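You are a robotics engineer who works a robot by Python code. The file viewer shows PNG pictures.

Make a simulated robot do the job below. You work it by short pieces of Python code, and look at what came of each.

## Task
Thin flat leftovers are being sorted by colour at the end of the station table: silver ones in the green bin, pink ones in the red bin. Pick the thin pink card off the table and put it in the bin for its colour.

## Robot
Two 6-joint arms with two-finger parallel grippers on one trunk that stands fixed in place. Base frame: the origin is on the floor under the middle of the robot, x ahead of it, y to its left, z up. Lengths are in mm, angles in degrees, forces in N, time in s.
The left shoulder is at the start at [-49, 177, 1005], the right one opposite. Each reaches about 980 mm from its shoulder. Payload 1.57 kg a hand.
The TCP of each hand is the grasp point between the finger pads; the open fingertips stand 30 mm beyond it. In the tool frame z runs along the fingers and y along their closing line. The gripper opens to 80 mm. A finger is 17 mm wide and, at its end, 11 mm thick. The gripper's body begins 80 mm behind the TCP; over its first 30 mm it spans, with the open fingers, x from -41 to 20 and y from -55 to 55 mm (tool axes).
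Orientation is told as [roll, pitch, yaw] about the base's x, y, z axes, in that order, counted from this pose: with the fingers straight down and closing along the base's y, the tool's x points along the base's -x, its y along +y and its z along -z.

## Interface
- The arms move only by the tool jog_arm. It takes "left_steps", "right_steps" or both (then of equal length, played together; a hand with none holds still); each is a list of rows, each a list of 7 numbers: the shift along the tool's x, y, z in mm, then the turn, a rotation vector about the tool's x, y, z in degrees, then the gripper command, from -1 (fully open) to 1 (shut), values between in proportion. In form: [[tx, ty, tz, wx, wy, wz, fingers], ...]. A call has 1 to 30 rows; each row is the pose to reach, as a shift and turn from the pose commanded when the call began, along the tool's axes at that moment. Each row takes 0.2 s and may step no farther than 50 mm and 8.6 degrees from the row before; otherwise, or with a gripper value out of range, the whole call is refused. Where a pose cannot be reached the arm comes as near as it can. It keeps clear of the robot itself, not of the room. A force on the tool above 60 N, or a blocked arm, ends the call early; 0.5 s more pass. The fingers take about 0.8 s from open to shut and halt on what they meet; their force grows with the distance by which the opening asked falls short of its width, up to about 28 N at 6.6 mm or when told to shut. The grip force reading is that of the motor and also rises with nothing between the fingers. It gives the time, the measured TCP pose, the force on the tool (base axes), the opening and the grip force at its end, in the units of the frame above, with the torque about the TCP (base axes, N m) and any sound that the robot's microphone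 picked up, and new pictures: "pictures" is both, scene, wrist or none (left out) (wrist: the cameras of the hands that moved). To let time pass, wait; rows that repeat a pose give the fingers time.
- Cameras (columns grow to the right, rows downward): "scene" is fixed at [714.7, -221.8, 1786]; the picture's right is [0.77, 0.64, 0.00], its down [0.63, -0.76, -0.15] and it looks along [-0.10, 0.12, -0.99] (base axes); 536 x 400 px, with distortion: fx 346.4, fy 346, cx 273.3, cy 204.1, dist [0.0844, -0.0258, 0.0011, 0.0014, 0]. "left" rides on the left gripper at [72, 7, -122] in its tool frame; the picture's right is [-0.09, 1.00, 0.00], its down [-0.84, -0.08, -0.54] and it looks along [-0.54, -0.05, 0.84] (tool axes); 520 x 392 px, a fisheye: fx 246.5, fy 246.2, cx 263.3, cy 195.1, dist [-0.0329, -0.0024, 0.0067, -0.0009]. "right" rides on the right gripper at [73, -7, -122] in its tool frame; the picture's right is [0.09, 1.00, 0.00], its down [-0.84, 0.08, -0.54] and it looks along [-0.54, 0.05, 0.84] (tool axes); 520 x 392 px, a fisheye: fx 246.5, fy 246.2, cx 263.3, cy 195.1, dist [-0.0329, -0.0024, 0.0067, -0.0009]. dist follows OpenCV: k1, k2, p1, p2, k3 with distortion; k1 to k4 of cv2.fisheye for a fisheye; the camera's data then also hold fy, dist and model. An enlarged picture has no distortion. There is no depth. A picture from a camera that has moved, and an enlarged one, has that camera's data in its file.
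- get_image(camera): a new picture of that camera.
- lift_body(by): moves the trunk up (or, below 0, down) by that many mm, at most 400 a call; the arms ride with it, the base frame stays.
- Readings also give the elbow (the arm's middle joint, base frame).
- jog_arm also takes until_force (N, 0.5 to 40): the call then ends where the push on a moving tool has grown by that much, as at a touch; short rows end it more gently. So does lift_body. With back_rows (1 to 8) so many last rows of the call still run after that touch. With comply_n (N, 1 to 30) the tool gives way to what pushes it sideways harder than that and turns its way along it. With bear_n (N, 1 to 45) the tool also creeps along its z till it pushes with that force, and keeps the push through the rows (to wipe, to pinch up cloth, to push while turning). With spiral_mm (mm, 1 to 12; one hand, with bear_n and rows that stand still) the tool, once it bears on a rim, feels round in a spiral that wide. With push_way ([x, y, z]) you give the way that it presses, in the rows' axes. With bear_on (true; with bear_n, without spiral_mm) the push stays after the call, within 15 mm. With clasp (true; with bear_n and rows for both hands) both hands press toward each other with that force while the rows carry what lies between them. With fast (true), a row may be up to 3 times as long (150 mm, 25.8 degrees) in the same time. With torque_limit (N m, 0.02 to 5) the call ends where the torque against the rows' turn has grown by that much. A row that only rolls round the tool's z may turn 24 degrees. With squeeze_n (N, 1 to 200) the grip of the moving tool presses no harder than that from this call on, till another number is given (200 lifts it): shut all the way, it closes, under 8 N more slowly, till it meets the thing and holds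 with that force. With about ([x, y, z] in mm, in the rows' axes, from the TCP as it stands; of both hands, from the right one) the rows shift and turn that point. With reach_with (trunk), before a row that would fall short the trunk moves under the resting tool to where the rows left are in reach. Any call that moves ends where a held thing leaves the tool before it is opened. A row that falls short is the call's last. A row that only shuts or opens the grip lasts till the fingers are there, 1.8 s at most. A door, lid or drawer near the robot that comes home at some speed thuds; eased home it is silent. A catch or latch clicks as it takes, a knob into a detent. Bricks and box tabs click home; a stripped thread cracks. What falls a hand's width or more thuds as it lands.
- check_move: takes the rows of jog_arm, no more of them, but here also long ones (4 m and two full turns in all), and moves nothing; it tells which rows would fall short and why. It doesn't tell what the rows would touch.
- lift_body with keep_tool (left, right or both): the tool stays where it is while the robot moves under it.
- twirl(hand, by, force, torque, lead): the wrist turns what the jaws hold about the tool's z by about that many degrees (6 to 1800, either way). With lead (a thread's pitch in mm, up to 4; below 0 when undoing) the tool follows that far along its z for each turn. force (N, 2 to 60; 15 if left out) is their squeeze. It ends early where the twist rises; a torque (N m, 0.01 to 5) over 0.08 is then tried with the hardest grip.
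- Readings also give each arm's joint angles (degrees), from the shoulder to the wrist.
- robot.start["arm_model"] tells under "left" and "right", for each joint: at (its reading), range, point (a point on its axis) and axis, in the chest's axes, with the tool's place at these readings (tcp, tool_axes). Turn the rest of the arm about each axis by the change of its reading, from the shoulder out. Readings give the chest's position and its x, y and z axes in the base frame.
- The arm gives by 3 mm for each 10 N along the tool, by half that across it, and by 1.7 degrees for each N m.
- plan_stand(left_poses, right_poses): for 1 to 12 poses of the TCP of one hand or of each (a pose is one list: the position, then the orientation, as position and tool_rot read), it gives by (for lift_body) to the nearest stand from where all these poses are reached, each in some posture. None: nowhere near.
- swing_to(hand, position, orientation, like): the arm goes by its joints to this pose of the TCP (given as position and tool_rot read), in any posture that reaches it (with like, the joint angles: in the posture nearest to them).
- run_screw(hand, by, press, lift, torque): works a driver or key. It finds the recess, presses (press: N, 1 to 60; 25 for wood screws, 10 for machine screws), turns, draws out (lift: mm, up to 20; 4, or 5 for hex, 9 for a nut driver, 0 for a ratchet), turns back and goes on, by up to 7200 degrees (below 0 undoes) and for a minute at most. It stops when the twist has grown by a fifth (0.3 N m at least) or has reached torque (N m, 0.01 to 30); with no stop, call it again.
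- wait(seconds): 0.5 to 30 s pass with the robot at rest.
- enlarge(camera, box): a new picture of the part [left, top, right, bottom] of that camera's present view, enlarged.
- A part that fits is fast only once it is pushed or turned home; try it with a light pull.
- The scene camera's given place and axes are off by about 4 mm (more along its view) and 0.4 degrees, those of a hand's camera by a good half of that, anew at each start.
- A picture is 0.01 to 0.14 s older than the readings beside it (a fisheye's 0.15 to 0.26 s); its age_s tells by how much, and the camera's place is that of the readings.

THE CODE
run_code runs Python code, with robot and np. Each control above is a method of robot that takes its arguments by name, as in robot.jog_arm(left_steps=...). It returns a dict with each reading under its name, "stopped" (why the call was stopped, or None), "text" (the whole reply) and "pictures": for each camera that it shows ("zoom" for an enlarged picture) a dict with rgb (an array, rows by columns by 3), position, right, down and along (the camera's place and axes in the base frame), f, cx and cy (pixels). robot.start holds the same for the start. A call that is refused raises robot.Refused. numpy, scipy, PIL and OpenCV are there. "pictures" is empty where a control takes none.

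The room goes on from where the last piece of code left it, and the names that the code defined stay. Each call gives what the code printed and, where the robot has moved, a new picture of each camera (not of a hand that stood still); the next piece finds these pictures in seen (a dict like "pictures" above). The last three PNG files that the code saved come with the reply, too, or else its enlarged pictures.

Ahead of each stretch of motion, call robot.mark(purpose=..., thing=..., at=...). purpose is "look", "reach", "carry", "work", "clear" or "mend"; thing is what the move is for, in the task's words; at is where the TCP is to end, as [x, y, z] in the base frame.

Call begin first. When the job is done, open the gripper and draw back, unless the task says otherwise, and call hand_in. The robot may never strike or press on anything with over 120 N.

Request:
begin()

```text
The code runs in /workdir/runs/start0.
time: 0.0
left_position: [439.4, 59.6, 1118.9]
left_tool_rot: [0.0, 0.0, 0.0]
left_ft_force: [-0.4, -0.3, 0.4]
left_moment: [0.0, 0.0, 0.01]
left_opening: 79.9
left_gripper_force: 0.0
left_joint angles: [-14.9, 7.2, 0.0, 80.2, -1.9, 82.7, 15.0]
left_elbow: [35.1, 166.4, 1340.3]
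right_position: [456.7, -378.0, 1094.3]
right_tool_rot: [0.0, 0.0, 0.0]
right_ft_force: [-0.9, -0.2, -0.2]
right_moment: [0.0, 0.01, 0.02]
right_opening: 80.0
right_gripper_force: 0.0
right_joint angles: [23.6, 15.0, 0.0, 82.5, 3.0, 83.1, -23.8]
right_elbow: [75.6, -213.1, 1320.6]
trunk travel left (down, up): [-286.0, 41.0]
chest position: [-79.5, -0.0, 1009.1]
chest axes: [[0.9914, -0.0002, -0.1308], [0.0002, 1.0, 0.0], [0.1308, 0.0, 0.9914]]
at 0 s; pictures: scene, right, left
```

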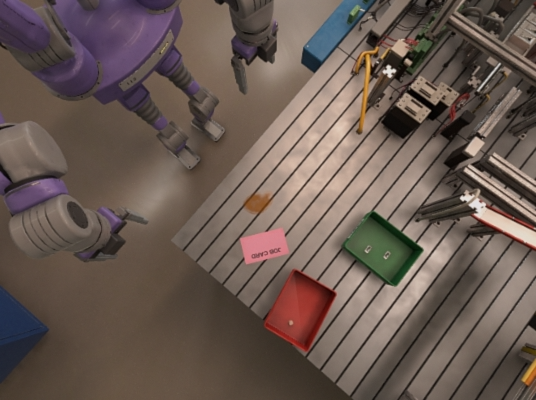

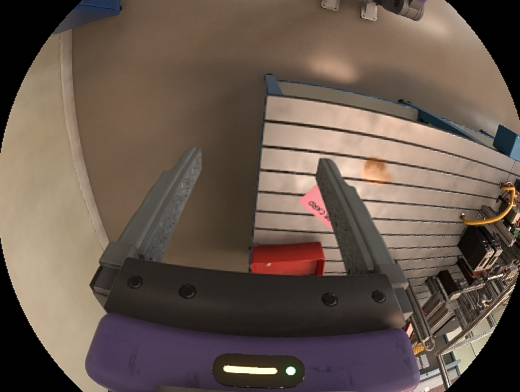

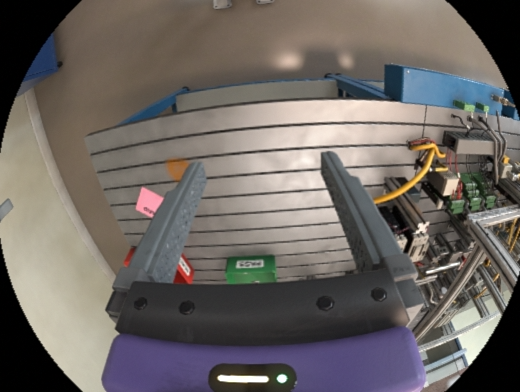

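```python
from PIL import Image
import cv2
print(robot.start.keys())
for k,v in robot.start['pictures'].items():
    print(k,{a:b for a,b in v.items() if a!='rgb'})
print(robot.start['arm_model'])
z1=robot.enlarge(camera='scene',box=[160,170,360,370])
print(z1['text'])
z2=robot.enlarge(camera='scene',box=[220,205,310,290])
z3=robot.enlarge(camera='right',box=[235,130,405,280])
for z in (z1,z2,z3):
    print({a:(b if a!='rgb' else b.shape) for a,b in z['pictures']['zoom'].items()})
```

```text
dict_keys(['stopped', 'text', 'time', 'left_position', 'left_tool_rot', 'left_ft_force', 'left_moment', 'left_opening', 'left_gripper_force', 'left_joint angles', 'left_elbow', 'right_position', 'right_tool_rot', 'right_ft_force', 'right_moment', 'right_opening', 'right_gripper_force', 'right_joint angles', 'right_elbow', 'trunk travel left (down, up)', 'chest position', 'chest axes', 'pictures', 'arm_model'])
scene {'position': array([ 714.7, -221.8, 1786. ]), 'right': array([0.7714, 0.6363, 0.    ]), 'down': array([ 0.6289, -0.7624, -0.1521]), 'along': array([-0.0968,  0.1173, -0.9884]), 'f': 346.4, 'cx': 273.3, 'cy': 204.1, 'fy': 346.0, 'dist': array([ 0.0844, -0.0258,  0.0011,  0.0014,  0.    ]), 'model': 'radial', 'age_s': 0.111}
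right {'position': array([ 386.2, -384.9, 1215.8]), 'right': array([-9.190e-02,  9.958e-01,  2.000e-04]), 'down': array([0.8362, 0.077 , 0.543 ]), 'along': array([ 0.5407,  0.05  , -0.8397]), 'f': 246.5, 'cx': 263.3, 'cy': 195.1, 'fy': 246.2, 'dist': array([-0.0329, -0.0024,  0.0067, -0.0009]), 'model': 'fisheye', 'age_s': 0.205}
left {'position': array([ 364.4,   66.5, 1239.5]), 'right': array([ 9.290e-02,  9.957e-01, -5.000e-04]), 'down': array([ 0.8367, -0.0778,  0.5422]), 'along': array([ 0.5398, -0.0509, -0.8403]), 'f': 246.5, 'cx': 263.3, 'cy': 195.1, 'fy': 246.2, 'dist': array([-0.0329, -0.0024,  0.0067, -0.0009]), 'model': 'fisheye', 'age_s': 0.209}
{'left': {'at': [-14.91, 7.23, 0.0, 80.23, -1.95, 82.74, 15.02], 'range': [[-129.0, 129.0], [-52.0, 84.0], [0.0, 0.0], [28.0, 167.0], [-164.0, 164.0], [-115.0, 115.0], [-172.0, 172.0]], 'point': [[30.0, 176.6, -161.9], [30.0, 176.6, 0.0], [42.5, 173.2, 102.1], [71.8, 165.4, 340.5], [373.5, 85.1, 394.3], [470.1, 59.4, 394.3], [478.6, 59.4, 329.8]], 'axis': [[0.0, 0.0, 1.0], [0.0, 0.0, 0.0], [0.0, 0.0, 0.0], [0.0, 0.0, 0.0], [-0.9663, 0.2573, 0.0], [0.2572, 0.9658, 0.0339], [-0.1309, 0.0, 0.9914]], 'slides': [False, False, False, False, False, False, False], 'tcp': [498.9, 59.4, 176.1], 'tool_axes': [[-0.9914, 0.0002, -0.1309], [0.0002, 1.0, 0.0], [0.1309, 0.0, -0.9914]]}, 'right': {'at': [23.59, 15.01, 0.0, 82.46, 3.03, 83.11, -23.76], 'range': [[-129.0, 129.0], [-52.0, 84.0], [0.0, 0.0], [28.0, 167.0], [-164.0, 164.0], [-115.0, 115.0], [-172.0, 172.0]], 'point': [[30.0, -176.6, -161.9], [30.0, -176.6, 0.0], [54.4, -187.2, 99.4], [111.5, -212.1, 331.5], [399.3, -337.8, 373.1], [490.9, -377.8, 373.1], [499.4, -377.8, 308.6]], 'axis': [[0.0, 0.0, -1.0], [0.0, 0.0, 0.0], [0.0, 0.0, 0.0], [0.0, 0.0, 0.0], [0.9164, -0.4002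, 0.0], [0.3996, 0.9151, 0.0528], [0.131, 0.0, -0.9914]], 'slides': [False, False, False, False, False, False, False], 'tcp': [519.7, -377.8, 155.0], 'tool_axes': [[-0.9914, 0.0002, -0.131], [0.0002, 1.0, 0.0], [0.131, 0.0, -0.9914]]}}
2.01 times; it has an f, cx and cy of its own
{'position': array([ 714.7, -221.8, 1786. ]), 'right': array([0.7714, 0.6363, 0.    ]), 'down': array([ 0.6289, -0.7624, -0.1521]), 'along': array([-0.0968,  0.1173, -0.9884]), 'f': 695.2, 'cx': 294.3, 'cy': 68.4, 'age_s': 0.111, 'rgb': (396, 536, 3)}
{'position': array([ 714.7, -221.8, 1786. ]), 'right': array([0.7714, 0.6363, 0.    ]), 'down': array([ 0.6289, -0.7624, -0.1521]), 'along': array([-0.0968,  0.1173, -0.9884]), 'f': 1619.1, 'cx': 306.7, 'cy': -4.2, 'age_s': 0.111, 'rgb': (396, 536, 3)}
{'position': array([ 386.2, -384.9, 1215.8]), 'right': array([-9.190e-02,  9.958e-01,  2.000e-04]), 'down': array([0.8362, 0.077 , 0.543 ]), 'along': array([ 0.5407,  0.05  , -0.8397]), 'f': 637.9, 'cx': 77.0, 'cy': 226.5, 'age_s': 0.205, 'rgb': (520, 520, 3)}
at 0 s; pictures: 002_zoom.png, 003_zoom.png, 004_zoom.png
```

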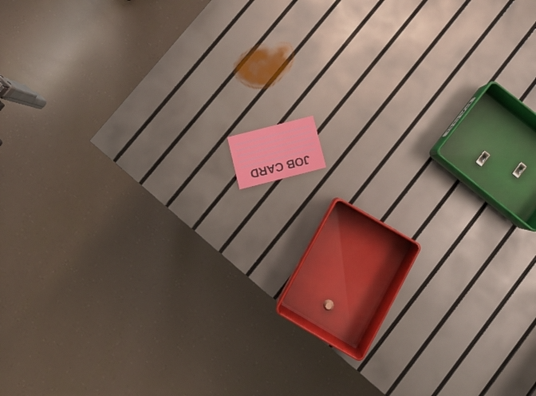

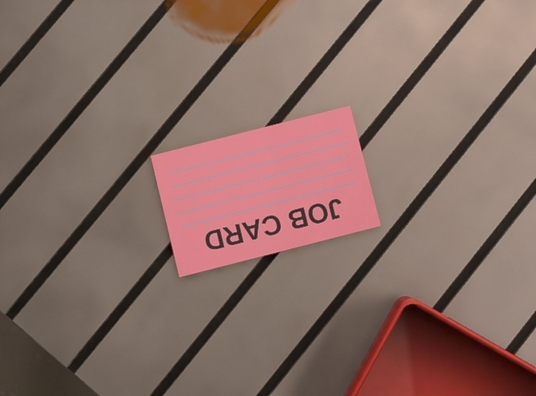

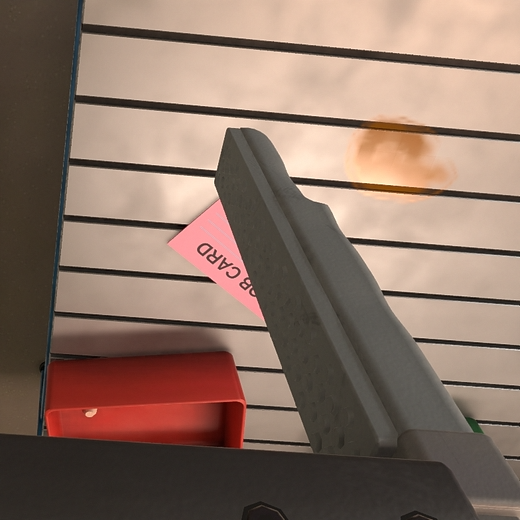

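```python
z4=robot.enlarge(camera='left',box=[70,110,200,240])
z5=robot.enlarge(camera='right',box=[240,60,340,160])
z6=robot.enlarge(camera='scene',box=[160,200,260,300])
for z in (z4,z5,z6):
    print({a:(b if a!='rgb' else b.shape) for a,b in z['pictures']['zoom'].items()})
```

```text
{'position': array([ 364.4,   66.5, 1239.5]), 'right': array([ 9.290e-02,  9.957e-01, -5.000e-04]), 'down': array([ 0.8367, -0.0778,  0.5422]), 'along': array([ 0.5398, -0.0509, -0.8403]), 'f': 619.6, 'cx': 683.2, 'cy': 334.7, 'age_s': 0.209, 'rgb': (520, 520, 3)}
{'position': array([ 386.2, -384.9, 1215.8]), 'right': array([-9.190e-02,  9.958e-01,  2.000e-04]), 'down': array([0.8362, 0.077 , 0.543 ]), 'along': array([ 0.5407,  0.05  , -0.8397]), 'f': 1034.3, 'cx': 125.7, 'cy': 668.7, 'age_s': 0.205, 'rgb': (520, 520, 3)}
{'position': array([ 714.7, -221.8, 1786. ]), 'right': array([0.7714, 0.6363, 0.    ]), 'down': array([ 0.6289, -0.7624, -0.1521]), 'along': array([-0.0968,  0.1173, -0.9884]), 'f': 1378.5, 'cx': 518.0, 'cy': 16.2, 'age_s': 0.111, 'rgb': (396, 536, 3)}
at 0 s; pictures: 005_zoom.png, 006_zoom.png, 007_zoom.png
```

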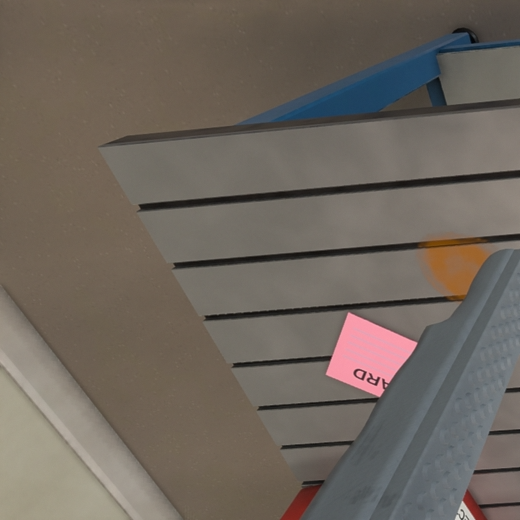

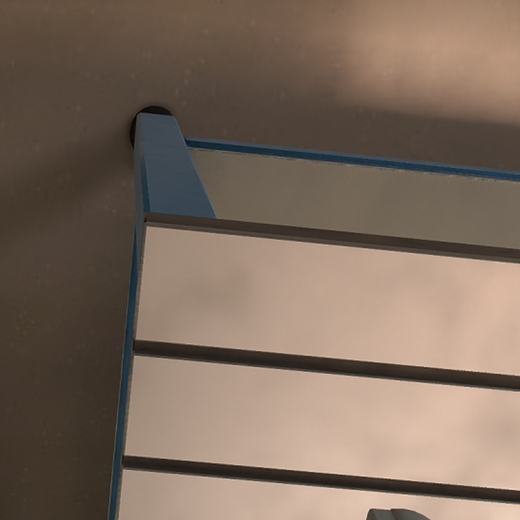

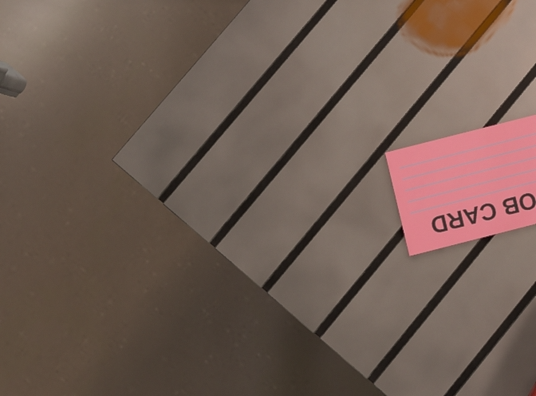

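```python
np.set_printoptions(precision=1,suppress=True)
def Z(z): return z['pictures']['zoom']
def ray(p,u,v):
    if p.get('model')=='fisheye':
        K=np.array([[p['f'],0,p['cx']],[0,p['fy'],p['cy']],[0,0,1]])
        x,y=cv2.fisheye.undistortPoints(np.array([[[u,v]]],float),K,np.array(p['dist']))[0,0]
    elif p.get('model')=='radial':
        K=np.array([[p['f'],0,p['cx']],[0,p['fy'],p['cy']],[0,0,1]])
        x,y=cv2.undistortPoints(np.array([[[u,v]]],float),K,np.array(p['dist']))[0,0]
    else:
        x,y=(u-p['cx'])/p['f'],(v-p['cy'])/p['f']
    d=p['along']+x*p['right']+y*p['down']
    return np.array(p['position'],float),d/np.linalg.norm(d)
def tri(rs):
    A=np.zeros((3,3));b=np.zeros(3)
    for o,d in rs:
        M=np.eye(3)-np.outer(d,d);A+=M;b+=M@o
    P=np.linalg.solve(A,b)
    return P,[round(float(np.linalg.norm(np.cross(P-o,d))),1) for o,d in rs]
def onz(p,u,v,z):
    o,d=ray(p,u,v);return o+d*(z-o[2])/d[2]
print('table corner',tri([ray(Z(z6),113,159),ray(Z(z5),146,224),ray(Z(z4),99,147)]))
print('slot1',tri([ray(Z(z6),161,201),ray(Z(z5),134,347),ray(Z(z4),138,208)]))
print('card BL',tri([ray(Z(z2),179,277),ray(Z(z3),167,242),ray(Z(z4),326,375)]))
print('card TL',tri([ray(Z(z2),151,156),ray(Z(z4),349,313)]))
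for zt in (780,790,800):
    C=[onz(Z(z2),*uv,zt) for uv in [(151,156),(350,106),(381,225),(179,277)]]
    print(zt,C,[np.linalg.norm(C[i]-C[(i+1)%4]) for i in range(4)])
    print([onz(Z(z6),*uv,zt) for uv in [(113,159),(161,201),(212,245),(264,289),(317,335),(371,381),(250,0)]])
```

```text
table corner (array([ 456.6, -370.3,  785.1]), [0.8, 1.6, 2.3])
slot1 (array([ 503.9, -370.4,  784.1]), [0.1, 2.0, 2.0])
card BL (array([ 667.3, -285.8,  790.1]), [0.2, 1.0, 0.8])
card TL (array([ 606.5, -241.1,  787.9]), [0.1, 0.1])
780 [array([ 605.7, -241.2,  780. ]), array([ 681.1, -138.8,  780. ]), array([ 742.2, -183.4,  780. ]), array([ 666.7, -286.5,  780. ])] [np.float64(127.1771570702614), np.float64(75.66800430853091), np.float64(127.83982806919943), np.float64(76.04383787638265)]
[array([ 455.9, -370.7,  780. ]), array([ 503. , -371.1,  780. ]), array([ 552.3, -371.2,  780. ]), array([ 601.6, -370.8,  780. ]), array([ 652., -371.,  780.]), array([ 702.3, -370.8,  780. ]), array([ 455.5, -219.2,  780. ])]
790 [array([ 606.8, -241. ,  790. ]), array([ 681.4, -139.6,  790. ]), array([ 741.9, -183.8,  790. ]), array([ 667.2, -285.9,  790. ])] [np.float64(125.91297061827073), np.float64(74.91583726769063), np.float64(126.56905443034066), np.float64(75.2879349153848)]
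[array([ 458.5, -369.2,  790. ]), array([ 505.1, -369.6,  790. ]), array([ 553.9, -369.7,  790. ]), array([ 602.7, -369.3,  790. ]), array([ 652.6, -369.5,  790. ]), array([ 702.5, -369.3,  790. ]), array([ 458.1, -219.2,  790. ])]
800 [array([ 607.8, -240.8,  800. ]), array([ 681.8, -140.4,  800. ]), array([ 741.7, -184.1,  800. ]), array([ 667.7, -285.2,  800. ])] [np.float64(124.64878416628008), np.float64(74.1636702268504), np.float64(125.29828079148176), np.float64(74.53203195438702)]
[array([ 461.1, -367.7,  800. ]), array([ 507.2, -368.1,  800. ]), array([ 555.5, -368.2,  800. ]), array([ 603.9, -367.8,  800. ]), array([ 653.2, -368. ,  800. ]), array([ 702.6, -367.8,  800. ]), array([ 460.7, -219.2,  800. ])]
at 0 s; pictures: none, as the robot has not moved
```

```python
z7=robot.enlarge(camera='scene',box=[255,262,345,358])
z8=robot.enlarge(camera='right',box=[240,215,335,290])
z9=robot.enlarge(camera='left',box=[115,225,205,300])
for z in (z7,z8,z9):
    print({a:(b if a!='rgb' else b.shape) for a,b in z['pictures']['zoom'].items()})
```

```text
{'position': array([ 714.7, -221.8, 1786. ]), 'right': array([0.8, 0.6, 0. ]), 'down': array([ 0.6, -0.8, -0.2]), 'along': array([-0.1,  0.1, -1. ]), 'f': 1457.8, 'cx': 156.6, 'cy': -242.3, 'age_s': 0.111, 'rgb': (396, 536, 3)}
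{'position': array([ 386.2, -384.9, 1215.8]), 'right': array([-0.1,  1. ,  0. ]), 'down': array([0.8, 0.1, 0.5]), 'along': array([ 0.5,  0.1, -0.8]), 'f': 1239.2, 'cx': 124.6, 'cy': -52.4, 'age_s': 0.205, 'rgb': (520, 520, 3)}
{'position': array([ 364.4,   66.5, 1239.5]), 'right': array([ 0.1,  1. , -0. ]), 'down': array([ 0.8, -0.1,  0.5]), 'along': array([ 0.5, -0.1, -0.8]), 'f': 1002.7, 'cx': 763.4, 'cy': -73.1, 'age_s': 0.209, 'rgb': (520, 520, 3)}
at 0 s; pictures: 008_zoom.png, 009_zoom.png, 010_zoom.png
```

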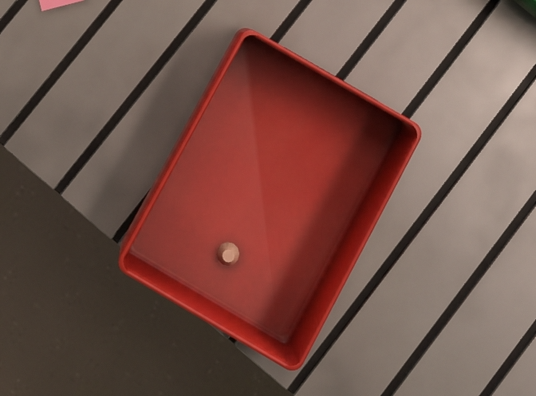

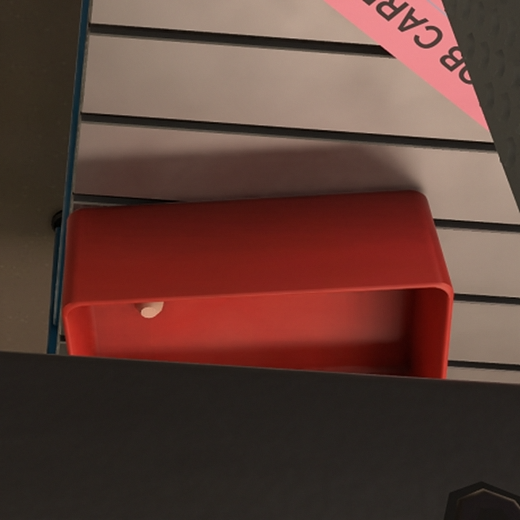

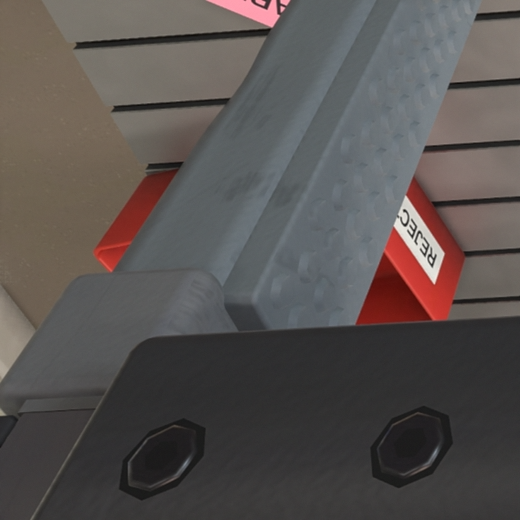

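```python
from scipy.spatial.transform import Rotation as Rot
print('rim near-right',tri([ray(Z(z7),119,266),ray(Z(z8),64,305),ray(Z(z9),94,252)]))
print('rim near-left',tri([ray(Z(z7),242,29),ray(Z(z8),451,285)]))
print('rim far-left',tri([ray(Z(z7),420,129),ray(Z(z9),440,335)]))
print('part top',tri([ray(Z(z7),228,256),ray(Z(z8),150,310)]))
for zz in (845,855):
    B=[onz(Z(z7),*uv,zz) for uv in [(115,268),(241,24),(425,127),(298,374)]]
    print(zz,B,[np.linalg.norm(B[i]-B[(i+1)%4]) for i in range(4)],np.mean(B,0))
print('base',[onz(Z(z8),*uv,785) for uv in [(72,210),(425,190)]])
print('floor',[onz(Z(z7),*uv,788) for uv in [(288,345),(130,253),(402,122)]])
print('stain',[onz(Z(z1),*uv,785) for uv in [(263,66),(234,70),(265,89),(292,55)]])
R0=np.diag([-1.,1,-1])
def R_of(rpy): return Rot.from_euler('xyz',rpy,degrees=True).as_matrix()@R0
def rpy_of(R): return Rot.from_matrix(R@R0.T).as_euler('xyz',degrees=True)
def Rside(az,dip,s):
    # fingers point along azimuth az, dipping by dip; tool y up (s=1) or down (s=-1)
    a,d=np.radians([az,dip])
    z=np.array([np.cos(a)*np.cos(d),np.sin(a)*np.cos(d),-np.sin(d)])
    y=s*np.array([np.cos(a)*np.sin(d),np.sin(a)*np.sin(d),np.cos(d)])
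    return np.c_[np.cross(y,z),y,z]
def row(p0,Ra,p,Rb,g):
    return list(Ra.T@(np.array(p,float)-p0))+list(Rot.from_matrix(Ra.T@Rb).as_rotvec(degrees=True))+[g]
p0=np.array(robot.start['right_position']);Rs=R_of(robot.start['right_tool_rot'])
for az in (30,54,70,90):
  for s in (1,-1):
    R=Rside(az,0,s);p=[600,-410,786]
    r=robot.plan_stand(right_poses=[p+list(rpy_of(R))])
    print(az,s,rpy_of(R),r['text'])
for az in (70,100):
  for dip in (30,45,60):
    R=Rside(az,dip,1);p=[805,-340,870]
    r=robot.plan_stand(right_poses=[p+list(rpy_of(R))])
    print('bin',az,dip,rpy_of(R),r['text'])
for yaw in (0,-36,54):
    print('top',yaw,robot.plan_stand(right_poses=[[674,-212,815,0,0,yaw]])['text'])
```

```text
rim near-right (array([ 807.4, -371.2,  848.1]), [0.9, 1.7, 1.1])
rim near-left (array([ 774.8, -210.5,  854.4]), [0.4, 0.4])
rim far-left (array([ 899.4, -187.3,  849.9]), [0.2, 0.2])
part top (array([ 862.3, -328.1,  801.9]), [0.3, 0.3])
845 [array([ 806.2, -373.3,  845. ]), array([ 772.8, -208. ,  845. ]), array([ 902.1, -183.9,  845. ]), array([ 932.7, -349.9,  845. ])] [np.float64(168.64580013766903), np.float64(131.54966555345192), np.float64(168.74278097833337), np.float64(128.6282350859776)] [ 853.5 -278.8  845. ]
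855 [array([ 805.3, -371.7,  855. ]), array([ 772.2, -208.2,  855. ]), array([ 900.1, -184.3,  855. ]), array([ 930.4, -348.5,  855. ])] [np.float64(166.8536024741444), np.float64(130.15168823619962), np.float64(166.9495527001364), np.float64(127.26130378857086)] [ 852.  -278.2  855. ]
base [array([ 815.2, -370.6,  785. ]), array([ 786.8, -204.9,  785. ])]
floor [array([ 929.7, -347.8,  788. ]), array([ 813.3, -368.9,  788. ]), array([ 899.6, -188.8,  788. ])]
stain [array([ 579.2, -129.3,  785. ]), array([ 550.4, -160.7,  785. ]), array([ 603.1, -153.4,  785. ]), array([601.5, -89.9, 785. ])]
30 1 [ 90.   0. -60.] by: 0.0
30 -1 [-90.   0. 120.] by: 0.0
54 1 [ 90.   0. -36.] by: -200.0
54 -1 [-90.   0. 144.] by: -200.0
70 1 [ 90.   0. -20.] by: None
70 -1 [-90.   0. 160.] by: None
90 1 [90.  0.  0.] by: None
90 -1 [ -90.    0. -180.] by: None
bin 70 30 [ 60.   0. -20.] by: None
bin 70 45 [ 45.   0. -20.] by: None
bin 70 60 [ 30.   0. -20.] by: None
bin 100 30 [60.  0. 10.] by: None
bin 100 45 [45.  0. 10.] by: None
bin 100 60 [30.  0. 10.] by: None
top 0 by: None
top -36 by: None
top 54 by: None
at 0 s; pictures: scene
```

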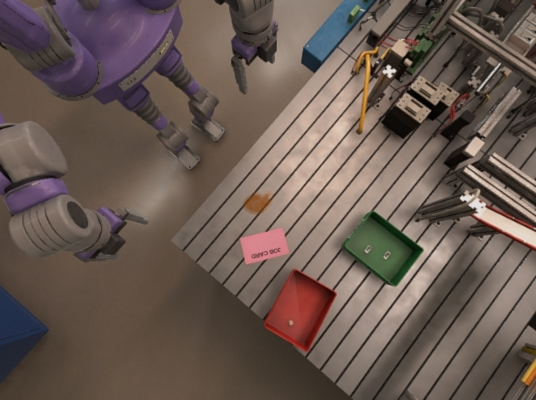

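```python
def chk(poses,hand='right',st=None):
    st=st or robot.start
    p0=np.array(st[hand+'_position']);Ra=R_of(st[hand+'_tool_rot'])
    rows=[row(p0,Ra,p,R,0) for p,R in poses]
    return robot.check_move(**{hand+'_steps':rows})['text']
for pit in (0,-10,-20,-30):
    print(pit,R_of([0,pit,0])[:,2],chk([([674,-212,815],R_of([0,pit,0]))]),robot.plan_stand(right_poses=[[674,-212,815,0,pit,0]])['text'])
for az in (0,10,30,50):
  for dip in (0,15,30,45):
    R=Rside(az,dip,1);p=np.array([853,-279,850])-80*R[:,2]
    r=robot.plan_stand(right_poses=[list(p)+list(rpy_of(R))])
    print('bin',az,dip,p,r['text'],'|',chk([(p,R)]))
```

```text
0 [ 0.  0. -1.] every row is in reach by: None
-10 [ 0.2  0.  -1. ] every row is in reach by: 0.0
-20 [ 0.3  0.  -0.9] every row is in reach by: 0.0
-30 [ 0.5  0.  -0.9] every row is in reach by: 0.0
bin 0 0 [ 773. -279.  850.] by: 0.0 | every row is in reach
bin 0 15 [ 775.7 -279.   870.7] by: 0.0 | every row is in reach
bin 0 30 [ 783.7 -279.   890. ] by: 0.0 | every row is in reach
bin 0 45 [ 796.4 -279.   906.6] by: 0.0 | every row is in reach
bin 10 0 [ 774.2 -292.9  850. ] by: 0.0 | every row is in reach
bin 10 15 [ 776.9 -292.4  870.7] by: 0.0 | every row is in reach
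bin 10 30 [ 784.8 -291.   890. ] by: 0.0 | every row is in reach
bin 10 45 [ 797.3 -288.8  906.6] by: 0.0 | every row is in reach
bin 30 0 [ 783.7 -319.   850. ] by: 0.0 | every row is in reach
bin 30 15 [ 786.1 -317.6  870.7] by: 0.0 | every row is in reach
bin 30 30 [ 793.  -313.6  890. ] by: 0.0 | every row is in reach
bin 30 45 [ 804.  -307.3  906.6] by: None | every row is in reach
bin 50 0 [ 801.6 -340.3  850. ] by: None | right hand would fall short: row 1 (row 1: joint 2 at its end (1 is at the shoulder); short by 63.0 mm and 14.0 degrees; no clear posture reaches the last pose from here; it does with the tool turned by [0.0, 0.0, -30.0] degrees about the base axes; with reach_with the robot looks for a place from which the rows are in reach)
bin 50 15 [ 803.3 -338.2  870.7] by: None | right hand would fall short: row 1 (row 1: joint 2 at its end (1 is at the shoulder); short by 54.0 mm and 10.0 degrees; no clear posture reaches the last pose from here; it does with the tool turned by [-5.0, -6.0, -29.0] degrees about the base axes; with reach_with the robot looks for a place from which the rows are in reach)
bin 50 30 [ 808.5 -332.1  890. ] by: None | right hand would fall short: row 1 (row 1: the arm is stretched; short by 78.0 mm and 14.0 degrees; no clear posture reaches the last pose from here; it does with the tool turned by [-10.0, -11.0, -26.0] degrees about the base axes; with reach_with the robot looks for a place from which the rows are in reach)
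bin 50 45 [ 816.6 -322.3  906.6] by: None | right hand would fall short: row 1 (row 1: the arm is stretched; short by 119.0 mm and 17.0 degrees; no clear posture reaches the last pose from here; with reach_with the robot looks for a place from which the rows are in reach)
at 0 s; pictures: scene
```

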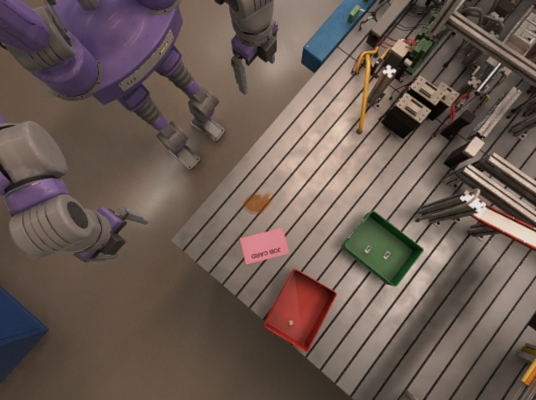

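```python
binC=np.array([853,-279,0.]);uB=np.array([np.cos(np.radians(11)),np.sin(np.radians(11)),0])
for az in (0,11):
  for dip in (40,45,50,55):
    for (u,zf) in ((40,793),(30,800)):
      R=Rside(az,dip,-1);p=binC+u*uB+[0,0,zf]-80*R[:,2]
      w=p-219*R[:,2]
      print(az,dip,u,zf,p,round(np.linalg.norm(w-[-49,-177,1005])),chk([(p,R)])[:130])
for s in (1,-1):
  for y in (-230,-270):
    for x in (380,424):
      R=Rside(0,0,s);p=[x,y,786]
      print(s,p,robot.plan_stand(right_poses=[p+list(rpy_of(R))])['text'],chk([(p,R)]))
za=robot.enlarge(camera='scene',box=[275,308,307,338])
zb=robot.enlarge(camera='right',box=[150,130,230,210])
zc=robot.enlarge(camera='right',box=[295,140,375,220])
```

```text
0 40 40 793 [ 831.  -271.4  844.4] 719 every row is in reach
0 40 30 800 [ 821.2 -273.3  851.4] 709 every row is in reach
0 45 40 793 [ 835.7 -271.4  849.6] 736 every row is in reach
0 45 30 800 [ 825.9 -273.3  856.6] 726 every row is in reach
0 50 40 793 [ 840.8 -271.4  854.3] 755 every row is in reach
0 50 30 800 [ 831.  -273.3  861.3] 746 every row is in reach
0 55 40 793 [ 846.4 -271.4  858.5] 776 right hand would fall short: row 1 (row 1: the arm is stretched; short by 29.0 mm and 6.0 degrees; no clear posture reaches the la
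0 55 30 800 [ 836.6 -273.3  865.5] 767 right hand would fall short: row 1 (row 1: the arm is stretched; short by 14.0 mm and 3.0 degrees; no clear posture reaches the la
11 40 40 793 [ 832.1 -283.1  844.4] 730 every row is in reach
11 40 30 800 [ 822.3 -285.   851.4] 720 every row is in reach
11 45 40 793 [ 836.7 -282.2  849.6] 746 every row is in reach
11 45 30 800 [ 826.9 -284.1  856.6] 737 every row is in reach
11 50 40 793 [ 841.8 -281.2  854.3] 764 right hand would fall short: row 1 (row 1: the arm is stretched; short by 7.0 mm and 2.0 degrees; no clear posture reaches the las
11 50 30 800 [ 832.  -283.1  861.3] 755 every row is in reach
11 55 40 793 [ 847.2 -280.1  858.5] 784 right hand would fall short: row 1 (row 1: the arm is stretched; short by 37.0 mm and 8.0 degrees; no clear posture reaches the la
11 55 30 800 [ 837.4 -282.   865.5] 775 right hand would fall short: row 1 (row 1: the arm is stretched; short by 24.0 mm and 5.0 degrees; no clear posture reaches the la
1 [380, -230, 786] by: -200.0 right hand would fall short: row 1 (row 1: joint 3 at its end (1 is at the shoulder); short by 111.0 mm and 37.0 degrees; the last pose is in reach with the trunk moved by -200.0 mm; with reach_with the robot looks for a place from which the rows are in reach)
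1 [424, -230, 786] by: -200.0 right hand would fall short: row 1 (row 1: joint 3 at its end (1 is at the shoulder); short by 101.0 mm and 35.0 degrees; the last pose is in reach with the trunk moved by -200.0 mm; with reach_with the robot looks for a place from which the rows are in reach)
1 [380, -270, 786] by: -200.0 right hand would fall short: row 1 (row 1: joint 3 at its end (1 is at the shoulder); short by 103.0 mm and 36.0 degrees; the last pose is in reach with the trunk moved by -200.0 mm; with reach_with the robot looks for a place from which the rows are in reach)
1 [424, -270, 786] by: -200.0 right hand would fall short: row 1 (row 1: joint 3 at its end (1 is at the shoulder); short by 93.0 mm and 34.0 degrees; the last pose is in reach with the trunk moved by -200.0 mm; with reach_with the robot looks for a place from which the rows are in reach)
-1 [380, -230, 786] by: -200.0 right hand would fall short: row 1 (row 1: joint 3 at its end (1 is at the shoulder); short by 119.0 mm and 40.0 degrees; the last pose is in reach with the trunk moved by -200.0 mm; with reach_with the robot looks for a place from which the rows are in reach)
-1 [424, -230, 786] by: -200.0 right hand would fall short: row 1 (row 1: joint 3 at its end (1 is at the shoulder); short by 109.0 mm and 38.0 degrees; the last pose is in reach with the trunk moved by -200.0 mm; with reach_with the robot looks for a place from which the rows are in reach)
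-1 [380, -270, 786] by: -200.0 right hand would fall short: row 1 (row 1: joint 3 at its end (1 is at the shoulder); short by 113.0 mm and 40.0 degrees; the last pose is in reach with the trunk moved by -200.0 mm; with reach_with the robot looks for a place from which the rows are in reach)
-1 [424, -270, 786] by: -200.0 right hand would fall short: row 1 (row 1: joint 3 at its end (1 is at the shoulder); short by 104.0 mm and 37.0 degrees; the last pose is in reach with the trunk moved by -200.0 mm; with reach_with the robot looks for a place from which the rows are in reach)
at 0 s; pictures: scene, 102_zoom.png, 103_zoom.png, 104_zoom.png
```

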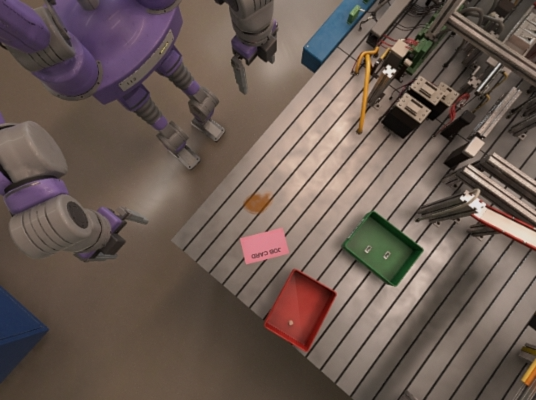

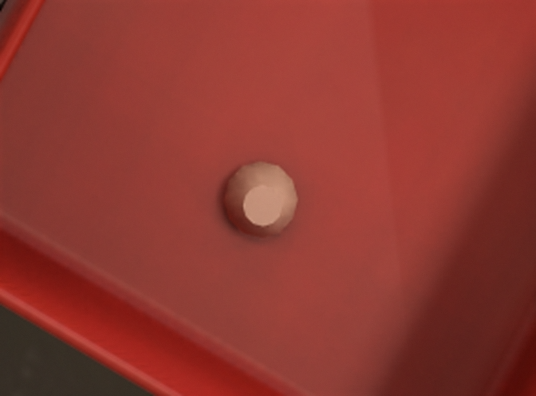

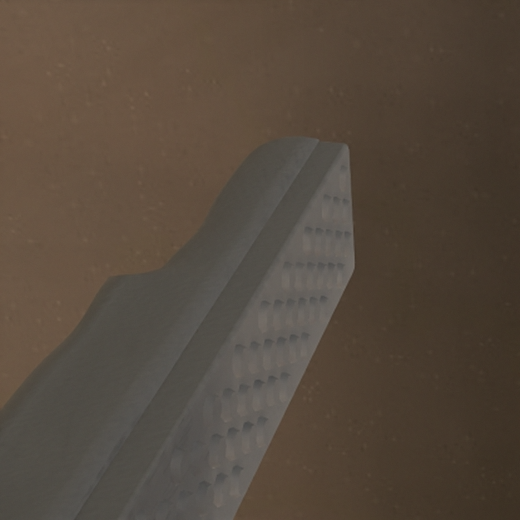

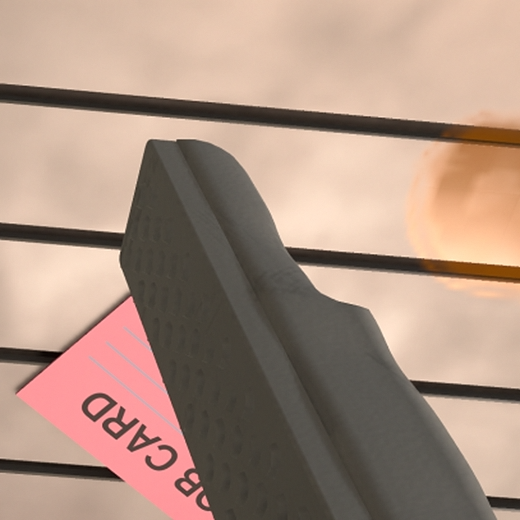

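```python
def P(p,R): return [float(a) for a in p]+[float(a) for a in rpy_of(R)]
def stand(ps): return robot.plan_stand(right_poses=ps)['text']
Rg=Rside(0,0,-1)
G=[P([380,-265,786],Rg),P([424,-265,786],Rg)]
for lean in (0,10,15,20,30):
    print('drag',lean,stand(G+[P([680,-217,815],R_of([0,-lean,-36.4])),P([480,-265,815],R_of([0,-lean,0]))]))
for az in (0,11):
  for dip in (35,40,45,50,55):
      R=Rside(az,dip,-1);p=binC+35*uB+[0,0,797]-80*R[:,2]
      print('bin',az,dip,stand(G+[P(p,R)]),stand([P(p,R)]))
for zz in (786,830,870,900,930,960):
    print(zz,stand([P([424,-265,zz],Rg)]),chk([([424,-265,zz],Rg)])[:140])
```

```text
drag 0 by: None
drag 10 by: None
drag 15 by: None
drag 20 by: None
drag 30 by: -200.0
bin 0 35 by: None by: 0.0
bin 0 40 by: None by: 0.0
bin 0 45 by: None by: None
bin 0 50 by: None by: None
bin 0 55 by: None by: None
bin 11 35 by: None by: 0.0
bin 11 40 by: None by: None
bin 11 45 by: None by: None
bin 11 50 by: None by: None
bin 11 55 by: None by: None
786 by: -200.0 right hand would fall short: row 1 (row 1: joint 3 at its end (1 is at the shoulder); short by 104.0 mm and 37.0 degrees; the last pose is i
830 by: -200.0 right hand would fall short: row 1 (row 1: joint 3 at its end (1 is at the shoulder); short by 79.0 mm and 33.0 degrees; the last pose is in
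870 by: -100.0 right hand would fall short: row 1 (row 1: joint 3 at its end (1 is at the shoulder); short by 56.0 mm and 26.0 degrees; the last pose is in
900 by: -100.0 right hand would fall short: row 1 (row 1: joint 3 at its end (1 is at the shoulder); short by 41.0 mm and 21.0 degrees; the last pose is in
930 by: -100.0 right hand would fall short: row 1 (row 1: joint 3 at its end (1 is at the shoulder); short by 27.0 mm and 16.0 degrees; the last pose is in
960 by: -100.0 right hand would fall short: row 1 (row 1: joint 6 at its end (1 is at the shoulder); short by 17.0 mm and 12.0 degrees; the last pose is in
at 0 s; pictures: scene
```

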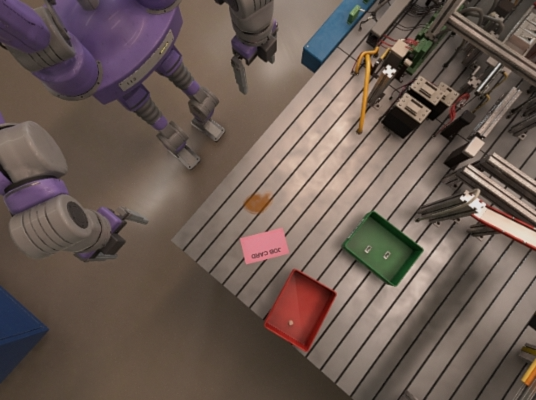

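```python
def chest(st): return np.array(st['chest position']),np.array(st['chest axes']).T
cp,cR=chest(robot.start)
def ik(p,R,cp=cp,cR=cR):
    pc=cR.T@(np.array(p,float)-cp);Rc=cR.T@R
    w=pc-220*Rc[:,2]-[30,-176.6,0]
    a=np.arctan2(w[1],w[0]);r=np.hypot(w[0],w[1])-100;h=w[2]
    D=np.hypot(r,h);L1,L2=343.2,316.8
    if D>L1+L2: return np.full(6,np.nan)
    el=np.arctan2(h,r)
    e1=el+np.arccos((L1**2+D**2-L2**2)/(2*L1*D));e2=el-np.arccos((L2**2+D**2-L1**2)/(2*L2*D))
    Rw=Rot.from_euler('z',a).as_matrix().T@Rc
    Rz=np.array([[0,0,1],[0,1,0],[-1,0,0.]])
    j=Rot.from_matrix(Rw@Rz.T).as_euler('XYX',degrees=True)
    return np.array([-np.degrees(a),90-np.degrees(e1),90-np.degrees(e2),*j])
print(ik(p0,Rs),robot.start['right_joint angles'])
for lean in (0,10,15):
    print('drag0',lean,ik([685,-197,815],R_of([0,-lean,-36.4])),'drag1',ik([575,-335,815],R_of([0,-lean,25])))
for az in (25,30,35,40):
    for x in (530,560,590):
        R=Rside(az,0,1);p=np.array([x,-407,787.])
        print(az,x,ik(p,R),'pre',ik(p-50*R[:,2],R)[:3],'cam',p+R@[73,-7,-122],chk([(p-50*R[:,2],R),(p,R)])[:90])
print('leg',onz(Z(z5),137,115,0),'frame',[onz(Z(z5),113,480,zz) for zz in (750,700,400,100)])
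za=robot.enlarge(camera='scene',box=[0,150,160,290])
zb=robot.enlarge(camera='scene',box=[200,0,310,105])
```

```text
[ 23.6  15.1  82.5   3.   83.1 -23.7] [23.6, 15.0, 0.0, 82.5, 3.0, 83.1, -23.8]
drag0 0 [ 1.6 64.2 94.3  0.2 82.5 34.8] drag1 [ 14.4  45.8 113.9   1.9  82.7 -39.6]
drag0 10 [ -0.2  56.4 103.   -6.2  74.5  37.8] drag1 [ 16.7  41.9 118.7   9.   75.4 -43.1]
drag0 15 [ -1.1  53.7 106.6  -9.8  70.7  39.8] drag1 [ 17.9  40.5 121.1  13.   72.1 -45.4]
25 530 [ 38.5  67.2 161.1  97.6  63.9  -6.5] pre [ 43.7  67.1 164.9] cam [ 388.6 -392.4  780. ] every row is in reach
25 560 [ 36.6  68.  156.9  97.7  62.   -6.8] pre [ 41.4  67.6 160.9] cam [ 418.6 -392.4  780. ] every row is in reach
25 590 [ 34.8  69.1 152.6  97.8  60.2  -7.1] pre [ 39.3  68.3 156.9] cam [ 448.6 -392.4  780. ] every row is in reach
30 530 [ 39.4  68.  158.1  96.9  69.7  -6.2] pre [ 44.5  68.  161. ] cam [ 387.8 -404.8  780. ] every row is in reach
30 560 [ 37.5  69.  153.9  97.   67.8  -6.4] pre [ 42.3  68.7 157.2] cam [ 417.8 -404.8  780. ] every row is in reach
30 590 [ 35.7  70.3 149.6  97.1  66.1  -6.7] pre [ 40.3  69.7 153.1] cam [ 447.8 -404.8  780. ] every row is in reach
35 530 [ 40.   69.  155.   96.4  75.3  -5.9] pre [ 45.1  69.1 157.1] cam [ 388.2 -417.2  780. ] every row is in reach
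35 560 [ 38.1  70.2 150.8  96.4  73.5  -6.2] pre [ 42.9  70.  153.2] cam [ 418.2 -417.2  780. ] every row is in reach
35 590 [ 36.4  71.7 146.4  96.5  71.7  -6.4] pre [ 41.   71.2 149.1] cam [ 448.2 -417.2  780. ] every row is in reach
40 530 [ 40.4  70.2 151.7  95.8  80.7  -5.8] pre [ 45.4  70.5 153. ] cam [ 389.6 -429.5  780. ] every row is in reach
40 560 [ 38.6  71.6 147.4  95.9  78.9  -6. ] pre [ 43.3  71.6 149.1] cam [ 419.6 -429.5  780. ] every row is in reach
40 590 [ 36.9  73.4 143.   95.9  77.2  -6.2] pre [ 41.4  73.1 144.9] cam [ 449.6 -429.5  780. ] every row is in reach
leg [ 485.2 -363.8    0. ] frame [array([ 579.3, -373.1,  750. ]), array([ 600.1, -371.9,  700. ]), array([ 724.5, -364.3,  400. ]), array([ 848.9, -356.7,  100. ])]
at 0 s; pictures: scene, 156_zoom.png, 157_zoom.png
```

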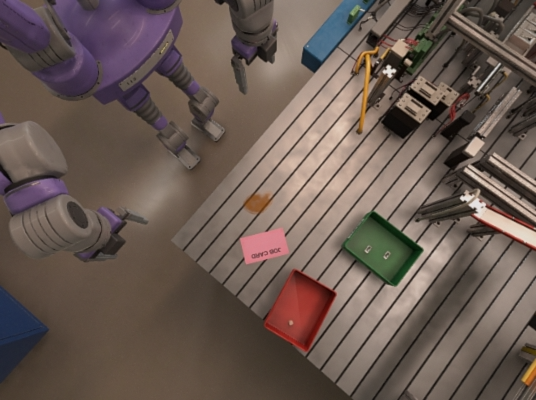

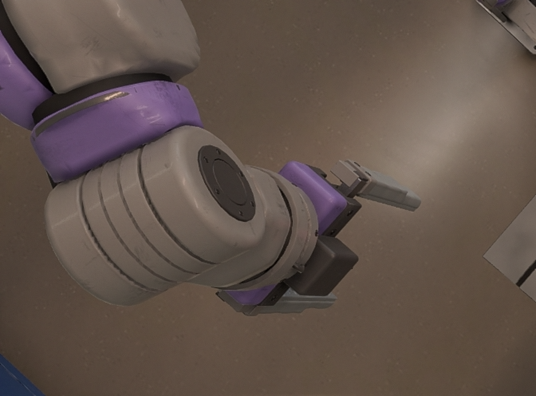

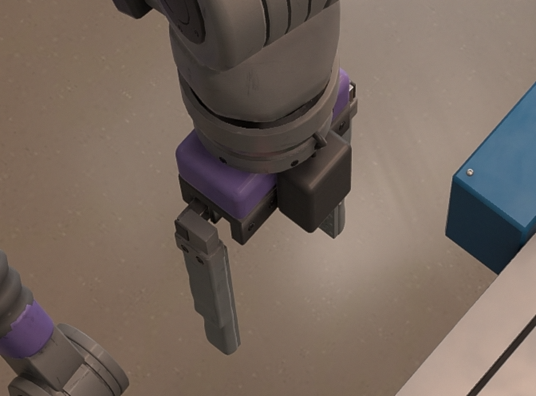

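```python
from scipy.spatial.transform import Slerp
from scipy.interpolate import CubicSpline
cmd={'p':p0.copy(),'R':Rs.copy(),'g':-1.0}
def gop(mm): return 1-2*mm/80
def ease(n,a=0.25):
    t=np.linspace(0,1,2001);v=np.clip(np.minimum(t,1-t)/a,0,1);v=np.sin(v*np.pi/2)
    s=np.cumsum(v);s/=s[-1]
    return np.interp(np.arange(1,n+1)/n,t,s)
def slerp(Ra,Rb,s): return Slerp([0,1],Rot.from_matrix([Ra,Rb]))(float(np.clip(s,0,1))).as_matrix()
def line(p,R,g,n):
    return [(cmd['p']+(np.array(p)-cmd['p'])*s,slerp(cmd['R'],R,s),cmd['g']+(g-cmd['g'])*s) for s in ease(n)]
def rows_of(path): return [[float(a) for a in row(cmd['p'],cmd['R'],p,R,np.clip(g,-1,1))] for p,R,g in path]
def steps(path):
    pp=[(cmd['p'],cmd['R'],0)]+path
    return max(np.linalg.norm(a[0]-b[0]) for a,b in zip(pp,pp[1:])),max(np.degrees(Rot.from_matrix(a[1].T@b[1]).magnitude()) for a,b in zip(pp,pp[1:]))
def show(r):
    print('stopped:',r['stopped'])
    print({k:r[k] for k in r if k.startswith('right_') or k in('time','chest position')})
def go(path,**kw):
    global last
    r=robot.jog_arm(right_steps=rows_of(path),**kw);last=r
    if r['stopped'] or 'bear_n' in kw:
        cmd.update(p=np.array(r['right_position']),R=R_of(r['right_tool_rot']),g=path[-1][2])
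    else:
        cmd.update(p=np.array(path[-1][0]),R=path[-1][1],g=path[-1][2])
    show(r);return r
def el(th): return np.array([np.cos(np.radians(th)),np.sin(np.radians(th)),0])
C0=np.array([onz(Z(z2),*uv,786) for uv in [(151,156),(350,106),(381,225),(179,277)]])
c0=C0.mean(0);d=(C0[1]-C0[0])+(C0[2]-C0[3]);th0=np.degrees(np.arctan2(d[1],d[0]));print(c0,th0)
tipT=np.array([8.5,0,30])
Rd=R_of([0,-10,th0-90])
pd=c0+18*el(th0)-Rd@tipT
path=line(pd+[0,0,20],Rd,gop(60),12);print(pd,steps(path),robot.check_move(right_steps=rows_of(path))['text'])
robot.mark(purpose='reach',thing='thin pink card',at=[float(a) for a in pd])
r=go(path)
```

```text
[ 674.2 -212.5  786. ] 53.709773177693506
[ 687.4 -199.9  817. ] (np.float64(39.58861792704952), np.float64(3.8288327068756765)) every row is in reach
stopped: None
{'time': 2.8, 'right_position': [687.5, -198.7, 836.7], 'right_tool_rot': [-0.1, -9.7, -36.1], 'right_ft_force': [0.2, 0.0, -0.3], 'right_moment': [0.04, -0.01, 0.03], 'right_opening': 59.7, 'right_gripper_force': 0.1, 'right_joint angles': [0.1, 55.1, 0.0, 100.1, -6.0, 74.7, 37.2], 'right_elbow': [255.2, -182.0, 1164.8], 'chest position': [-79.4, -0.1, 1009.1]}
at 3 s; pictures: scene, right
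```

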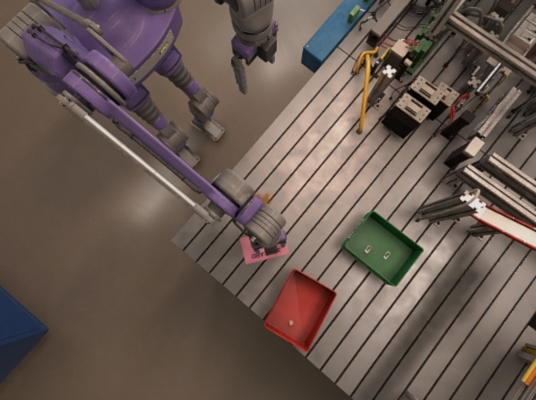

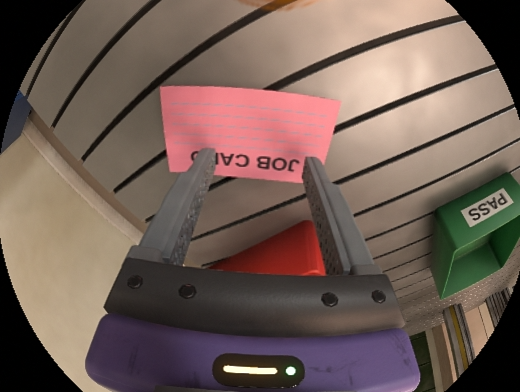

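```python
w=robot.get_image(camera='right')['pictures']['right']
zz=Z(robot.enlarge(camera='right',box=[150,60,355,210]))
def proj(p,X):
    X=np.atleast_2d(np.array(X,float))-p['position'];c=np.c_[X@p['right'],X@p['down'],X@p['along']]
    K=np.array([[p['f'],0,p['cx']],[0,p.get('fy',p['f']),p['cy']],[0,0,1]])
    if p.get('model')=='fisheye': return cv2.fisheye.projectPoints(c[None],np.zeros(3),np.zeros(3),K,np.array(p['dist']))[0][0]
    return cv2.projectPoints(c,np.zeros(3),np.zeros(3),K,np.array(p['dist']) if p.get('model')=='radial' else None)[0][:,0]
print(proj(w,C0),proj(zz,C0))
for zt in (783,786,789):
    C=np.array([onz(w,*uv,zt) for uv in [(160,87),(340,100)]+[(170,171)]]);print(C,np.linalg.norm(C[0]-C[1]),np.linalg.norm(C[0]-C[2]))
```

```text
[[154.4  85.5]
 [335.2  98.1]
 [313.6 181.5]
 [165.3 169.8]] [[ 26.8 150.6]
 [455.2 196.6]
 [397.5 388.7]
 [ 75.5 361.6]]
[[ 610.  -240.   783. ]
 [ 685.5 -136.5  783. ]
 [ 671.4 -285.7  783. ]] 128.1555772837609 76.64610595061134
[[ 610.  -238.3  786. ]
 [ 684.1 -136.7  786. ]
 [ 670.3 -283.2  786. ]] 125.78525217986892 75.22848376903403
[[ 610.  -236.7  789. ]
 [ 682.7 -137.   789. ]
 [ 669.2 -280.7  789. ]] 123.41492707597682 73.81086158745671
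at 3 s; pictures: 163_zoom.png
```

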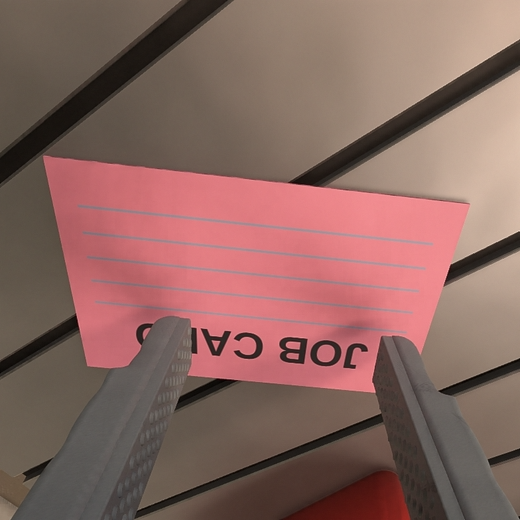

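```python
F0=np.array(r['right_ft_force']);M0=np.array(r['right_moment'])
pt=pd+[2,0,-5]
path=[(cmd['p']+(pt-cmd['p'])*s,Rd,gop(60)) for s in (0.2,0.4,0.58,0.72,0.8,0.86,0.91,0.96,1.0)]
r=go(path,until_force=2.5)
print(r['text'])
```

```text
stopped: stopped in row 5 (right hand): the force on the tool changed by as much as was asked; the commanded pose now lies on the row's line, as far along as the tool got
{'time': 4.3, 'right_position': [688.1, -199.0, 823.1], 'right_tool_rot': [0.1, -9.8, -36.0], 'right_ft_force': [-0.3, -0.7, 1.3], 'right_moment': [-0.01, -0.01, 0.0], 'right_opening': 59.7, 'right_gripper_force': 0.1, 'right_joint angles': [0.1, 56.4, 0.0, 101.4, -6.0, 74.6, 37.1], 'right_elbow': [259.8, -175.8, 1155.7], 'chest position': [-79.6, -0.0, 1009.1]}
time: 4.3
left_position: [439.3, 59.6, 1118.9]
left_tool_rot: [0.0, 0.0, 0.0]
left_ft_force: [-0.9, -0.5, -0.6]
left_moment: [-0.02, 0.02, -0.02]
left_opening: 79.9
left_gripper_force: 0.1
left_joint angles: [-14.9, 7.2, 0.0, 80.2, -1.9, 82.7, 15.0]
left_elbow: [35.1, 166.4, 1340.3]
right_position: [688.1, -199.0, 823.1]
right_tool_rot: [0.1, -9.8, -36.0]
right_ft_force: [-0.3, -0.7, 1.3]
right_moment: [-0.01, -0.01, 0.0]
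right_opening: 59.7
right_gripper_force: 0.1
right_joint angles: [0.1, 56.4, 0.0, 101.4, -6.0, 74.6, 37.1]
right_elbow: [259.8, -175.8, 1155.7]
right joints allow a turn about the tool's z of: [130.0, -210.0]
trunk travel left (down, up): [-286.0, 41.0]
chest position: [-79.6, -0.0, 1009.1]
chest axes: [[0.9914, 0.0, -0.1307], [0.0, 1.0, 0.0], [0.1307, 0.0, 0.9914]]
stopped in row 5 (right hand): the force on the tool changed by as much as was asked; the commanded pose now lies on the row's line, as far along as the tool got
at 4 s; pictures: scene, right
```

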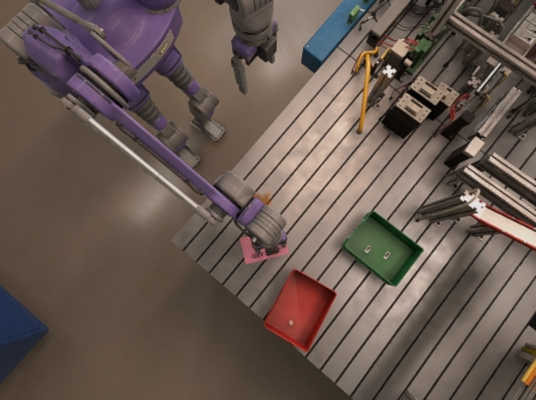

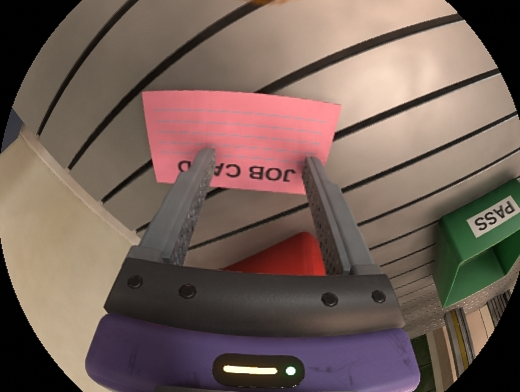

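```python
zz2=Z(robot.enlarge(camera='right',box=[135,60,355,210]))
zl=Z(robot.enlarge(camera='right',box=[175,125,240,190]))
zr=Z(robot.enlarge(camera='right',box=[280,90,360,200]))
pm=np.array(r['right_position']);Rm=R_of(r['right_tool_rot'])
for zt in (30,35):
  tips=np.array([pm+Rm@[sx*8.5,sy*29.85,zt] for sy in (-1,1) for sx in (1,-1)])
  print(tips,proj(zz2,tips),proj(zl,tips[:2]),proj(zr,tips[2:]))
```

```text
[[ 667.9 -221.2  792. ]
 [ 681.5 -231.   794.9]
 [ 703.  -172.9  792.1]
 [ 716.6 -182.7  795. ]] [[227.2 317. ]
 [227.5 360.8]
 [397.4 331.7]
 [388.6 374. ]] [[368.  204.2]
 [369.1 370.5]] [[184.4 330.2]
 [165.3 422.6]]
[[ 668.6 -221.7  787.1]
 [ 682.2 -231.5  790. ]
 [ 703.7 -173.4  787.2]
 [ 717.3 -183.2  790.1]] [[229.4 311.7]
 [229.5 354.7]
 [395.2 326.1]
 [386.8 367.7]] [[376.1 184. ]
 [376.7 347.3]] [[179.7 318. ]
 [161.3 408.8]]
at 4 s; pictures: 166_zoom.png, 167_zoom.png, 168_zoom.png
```

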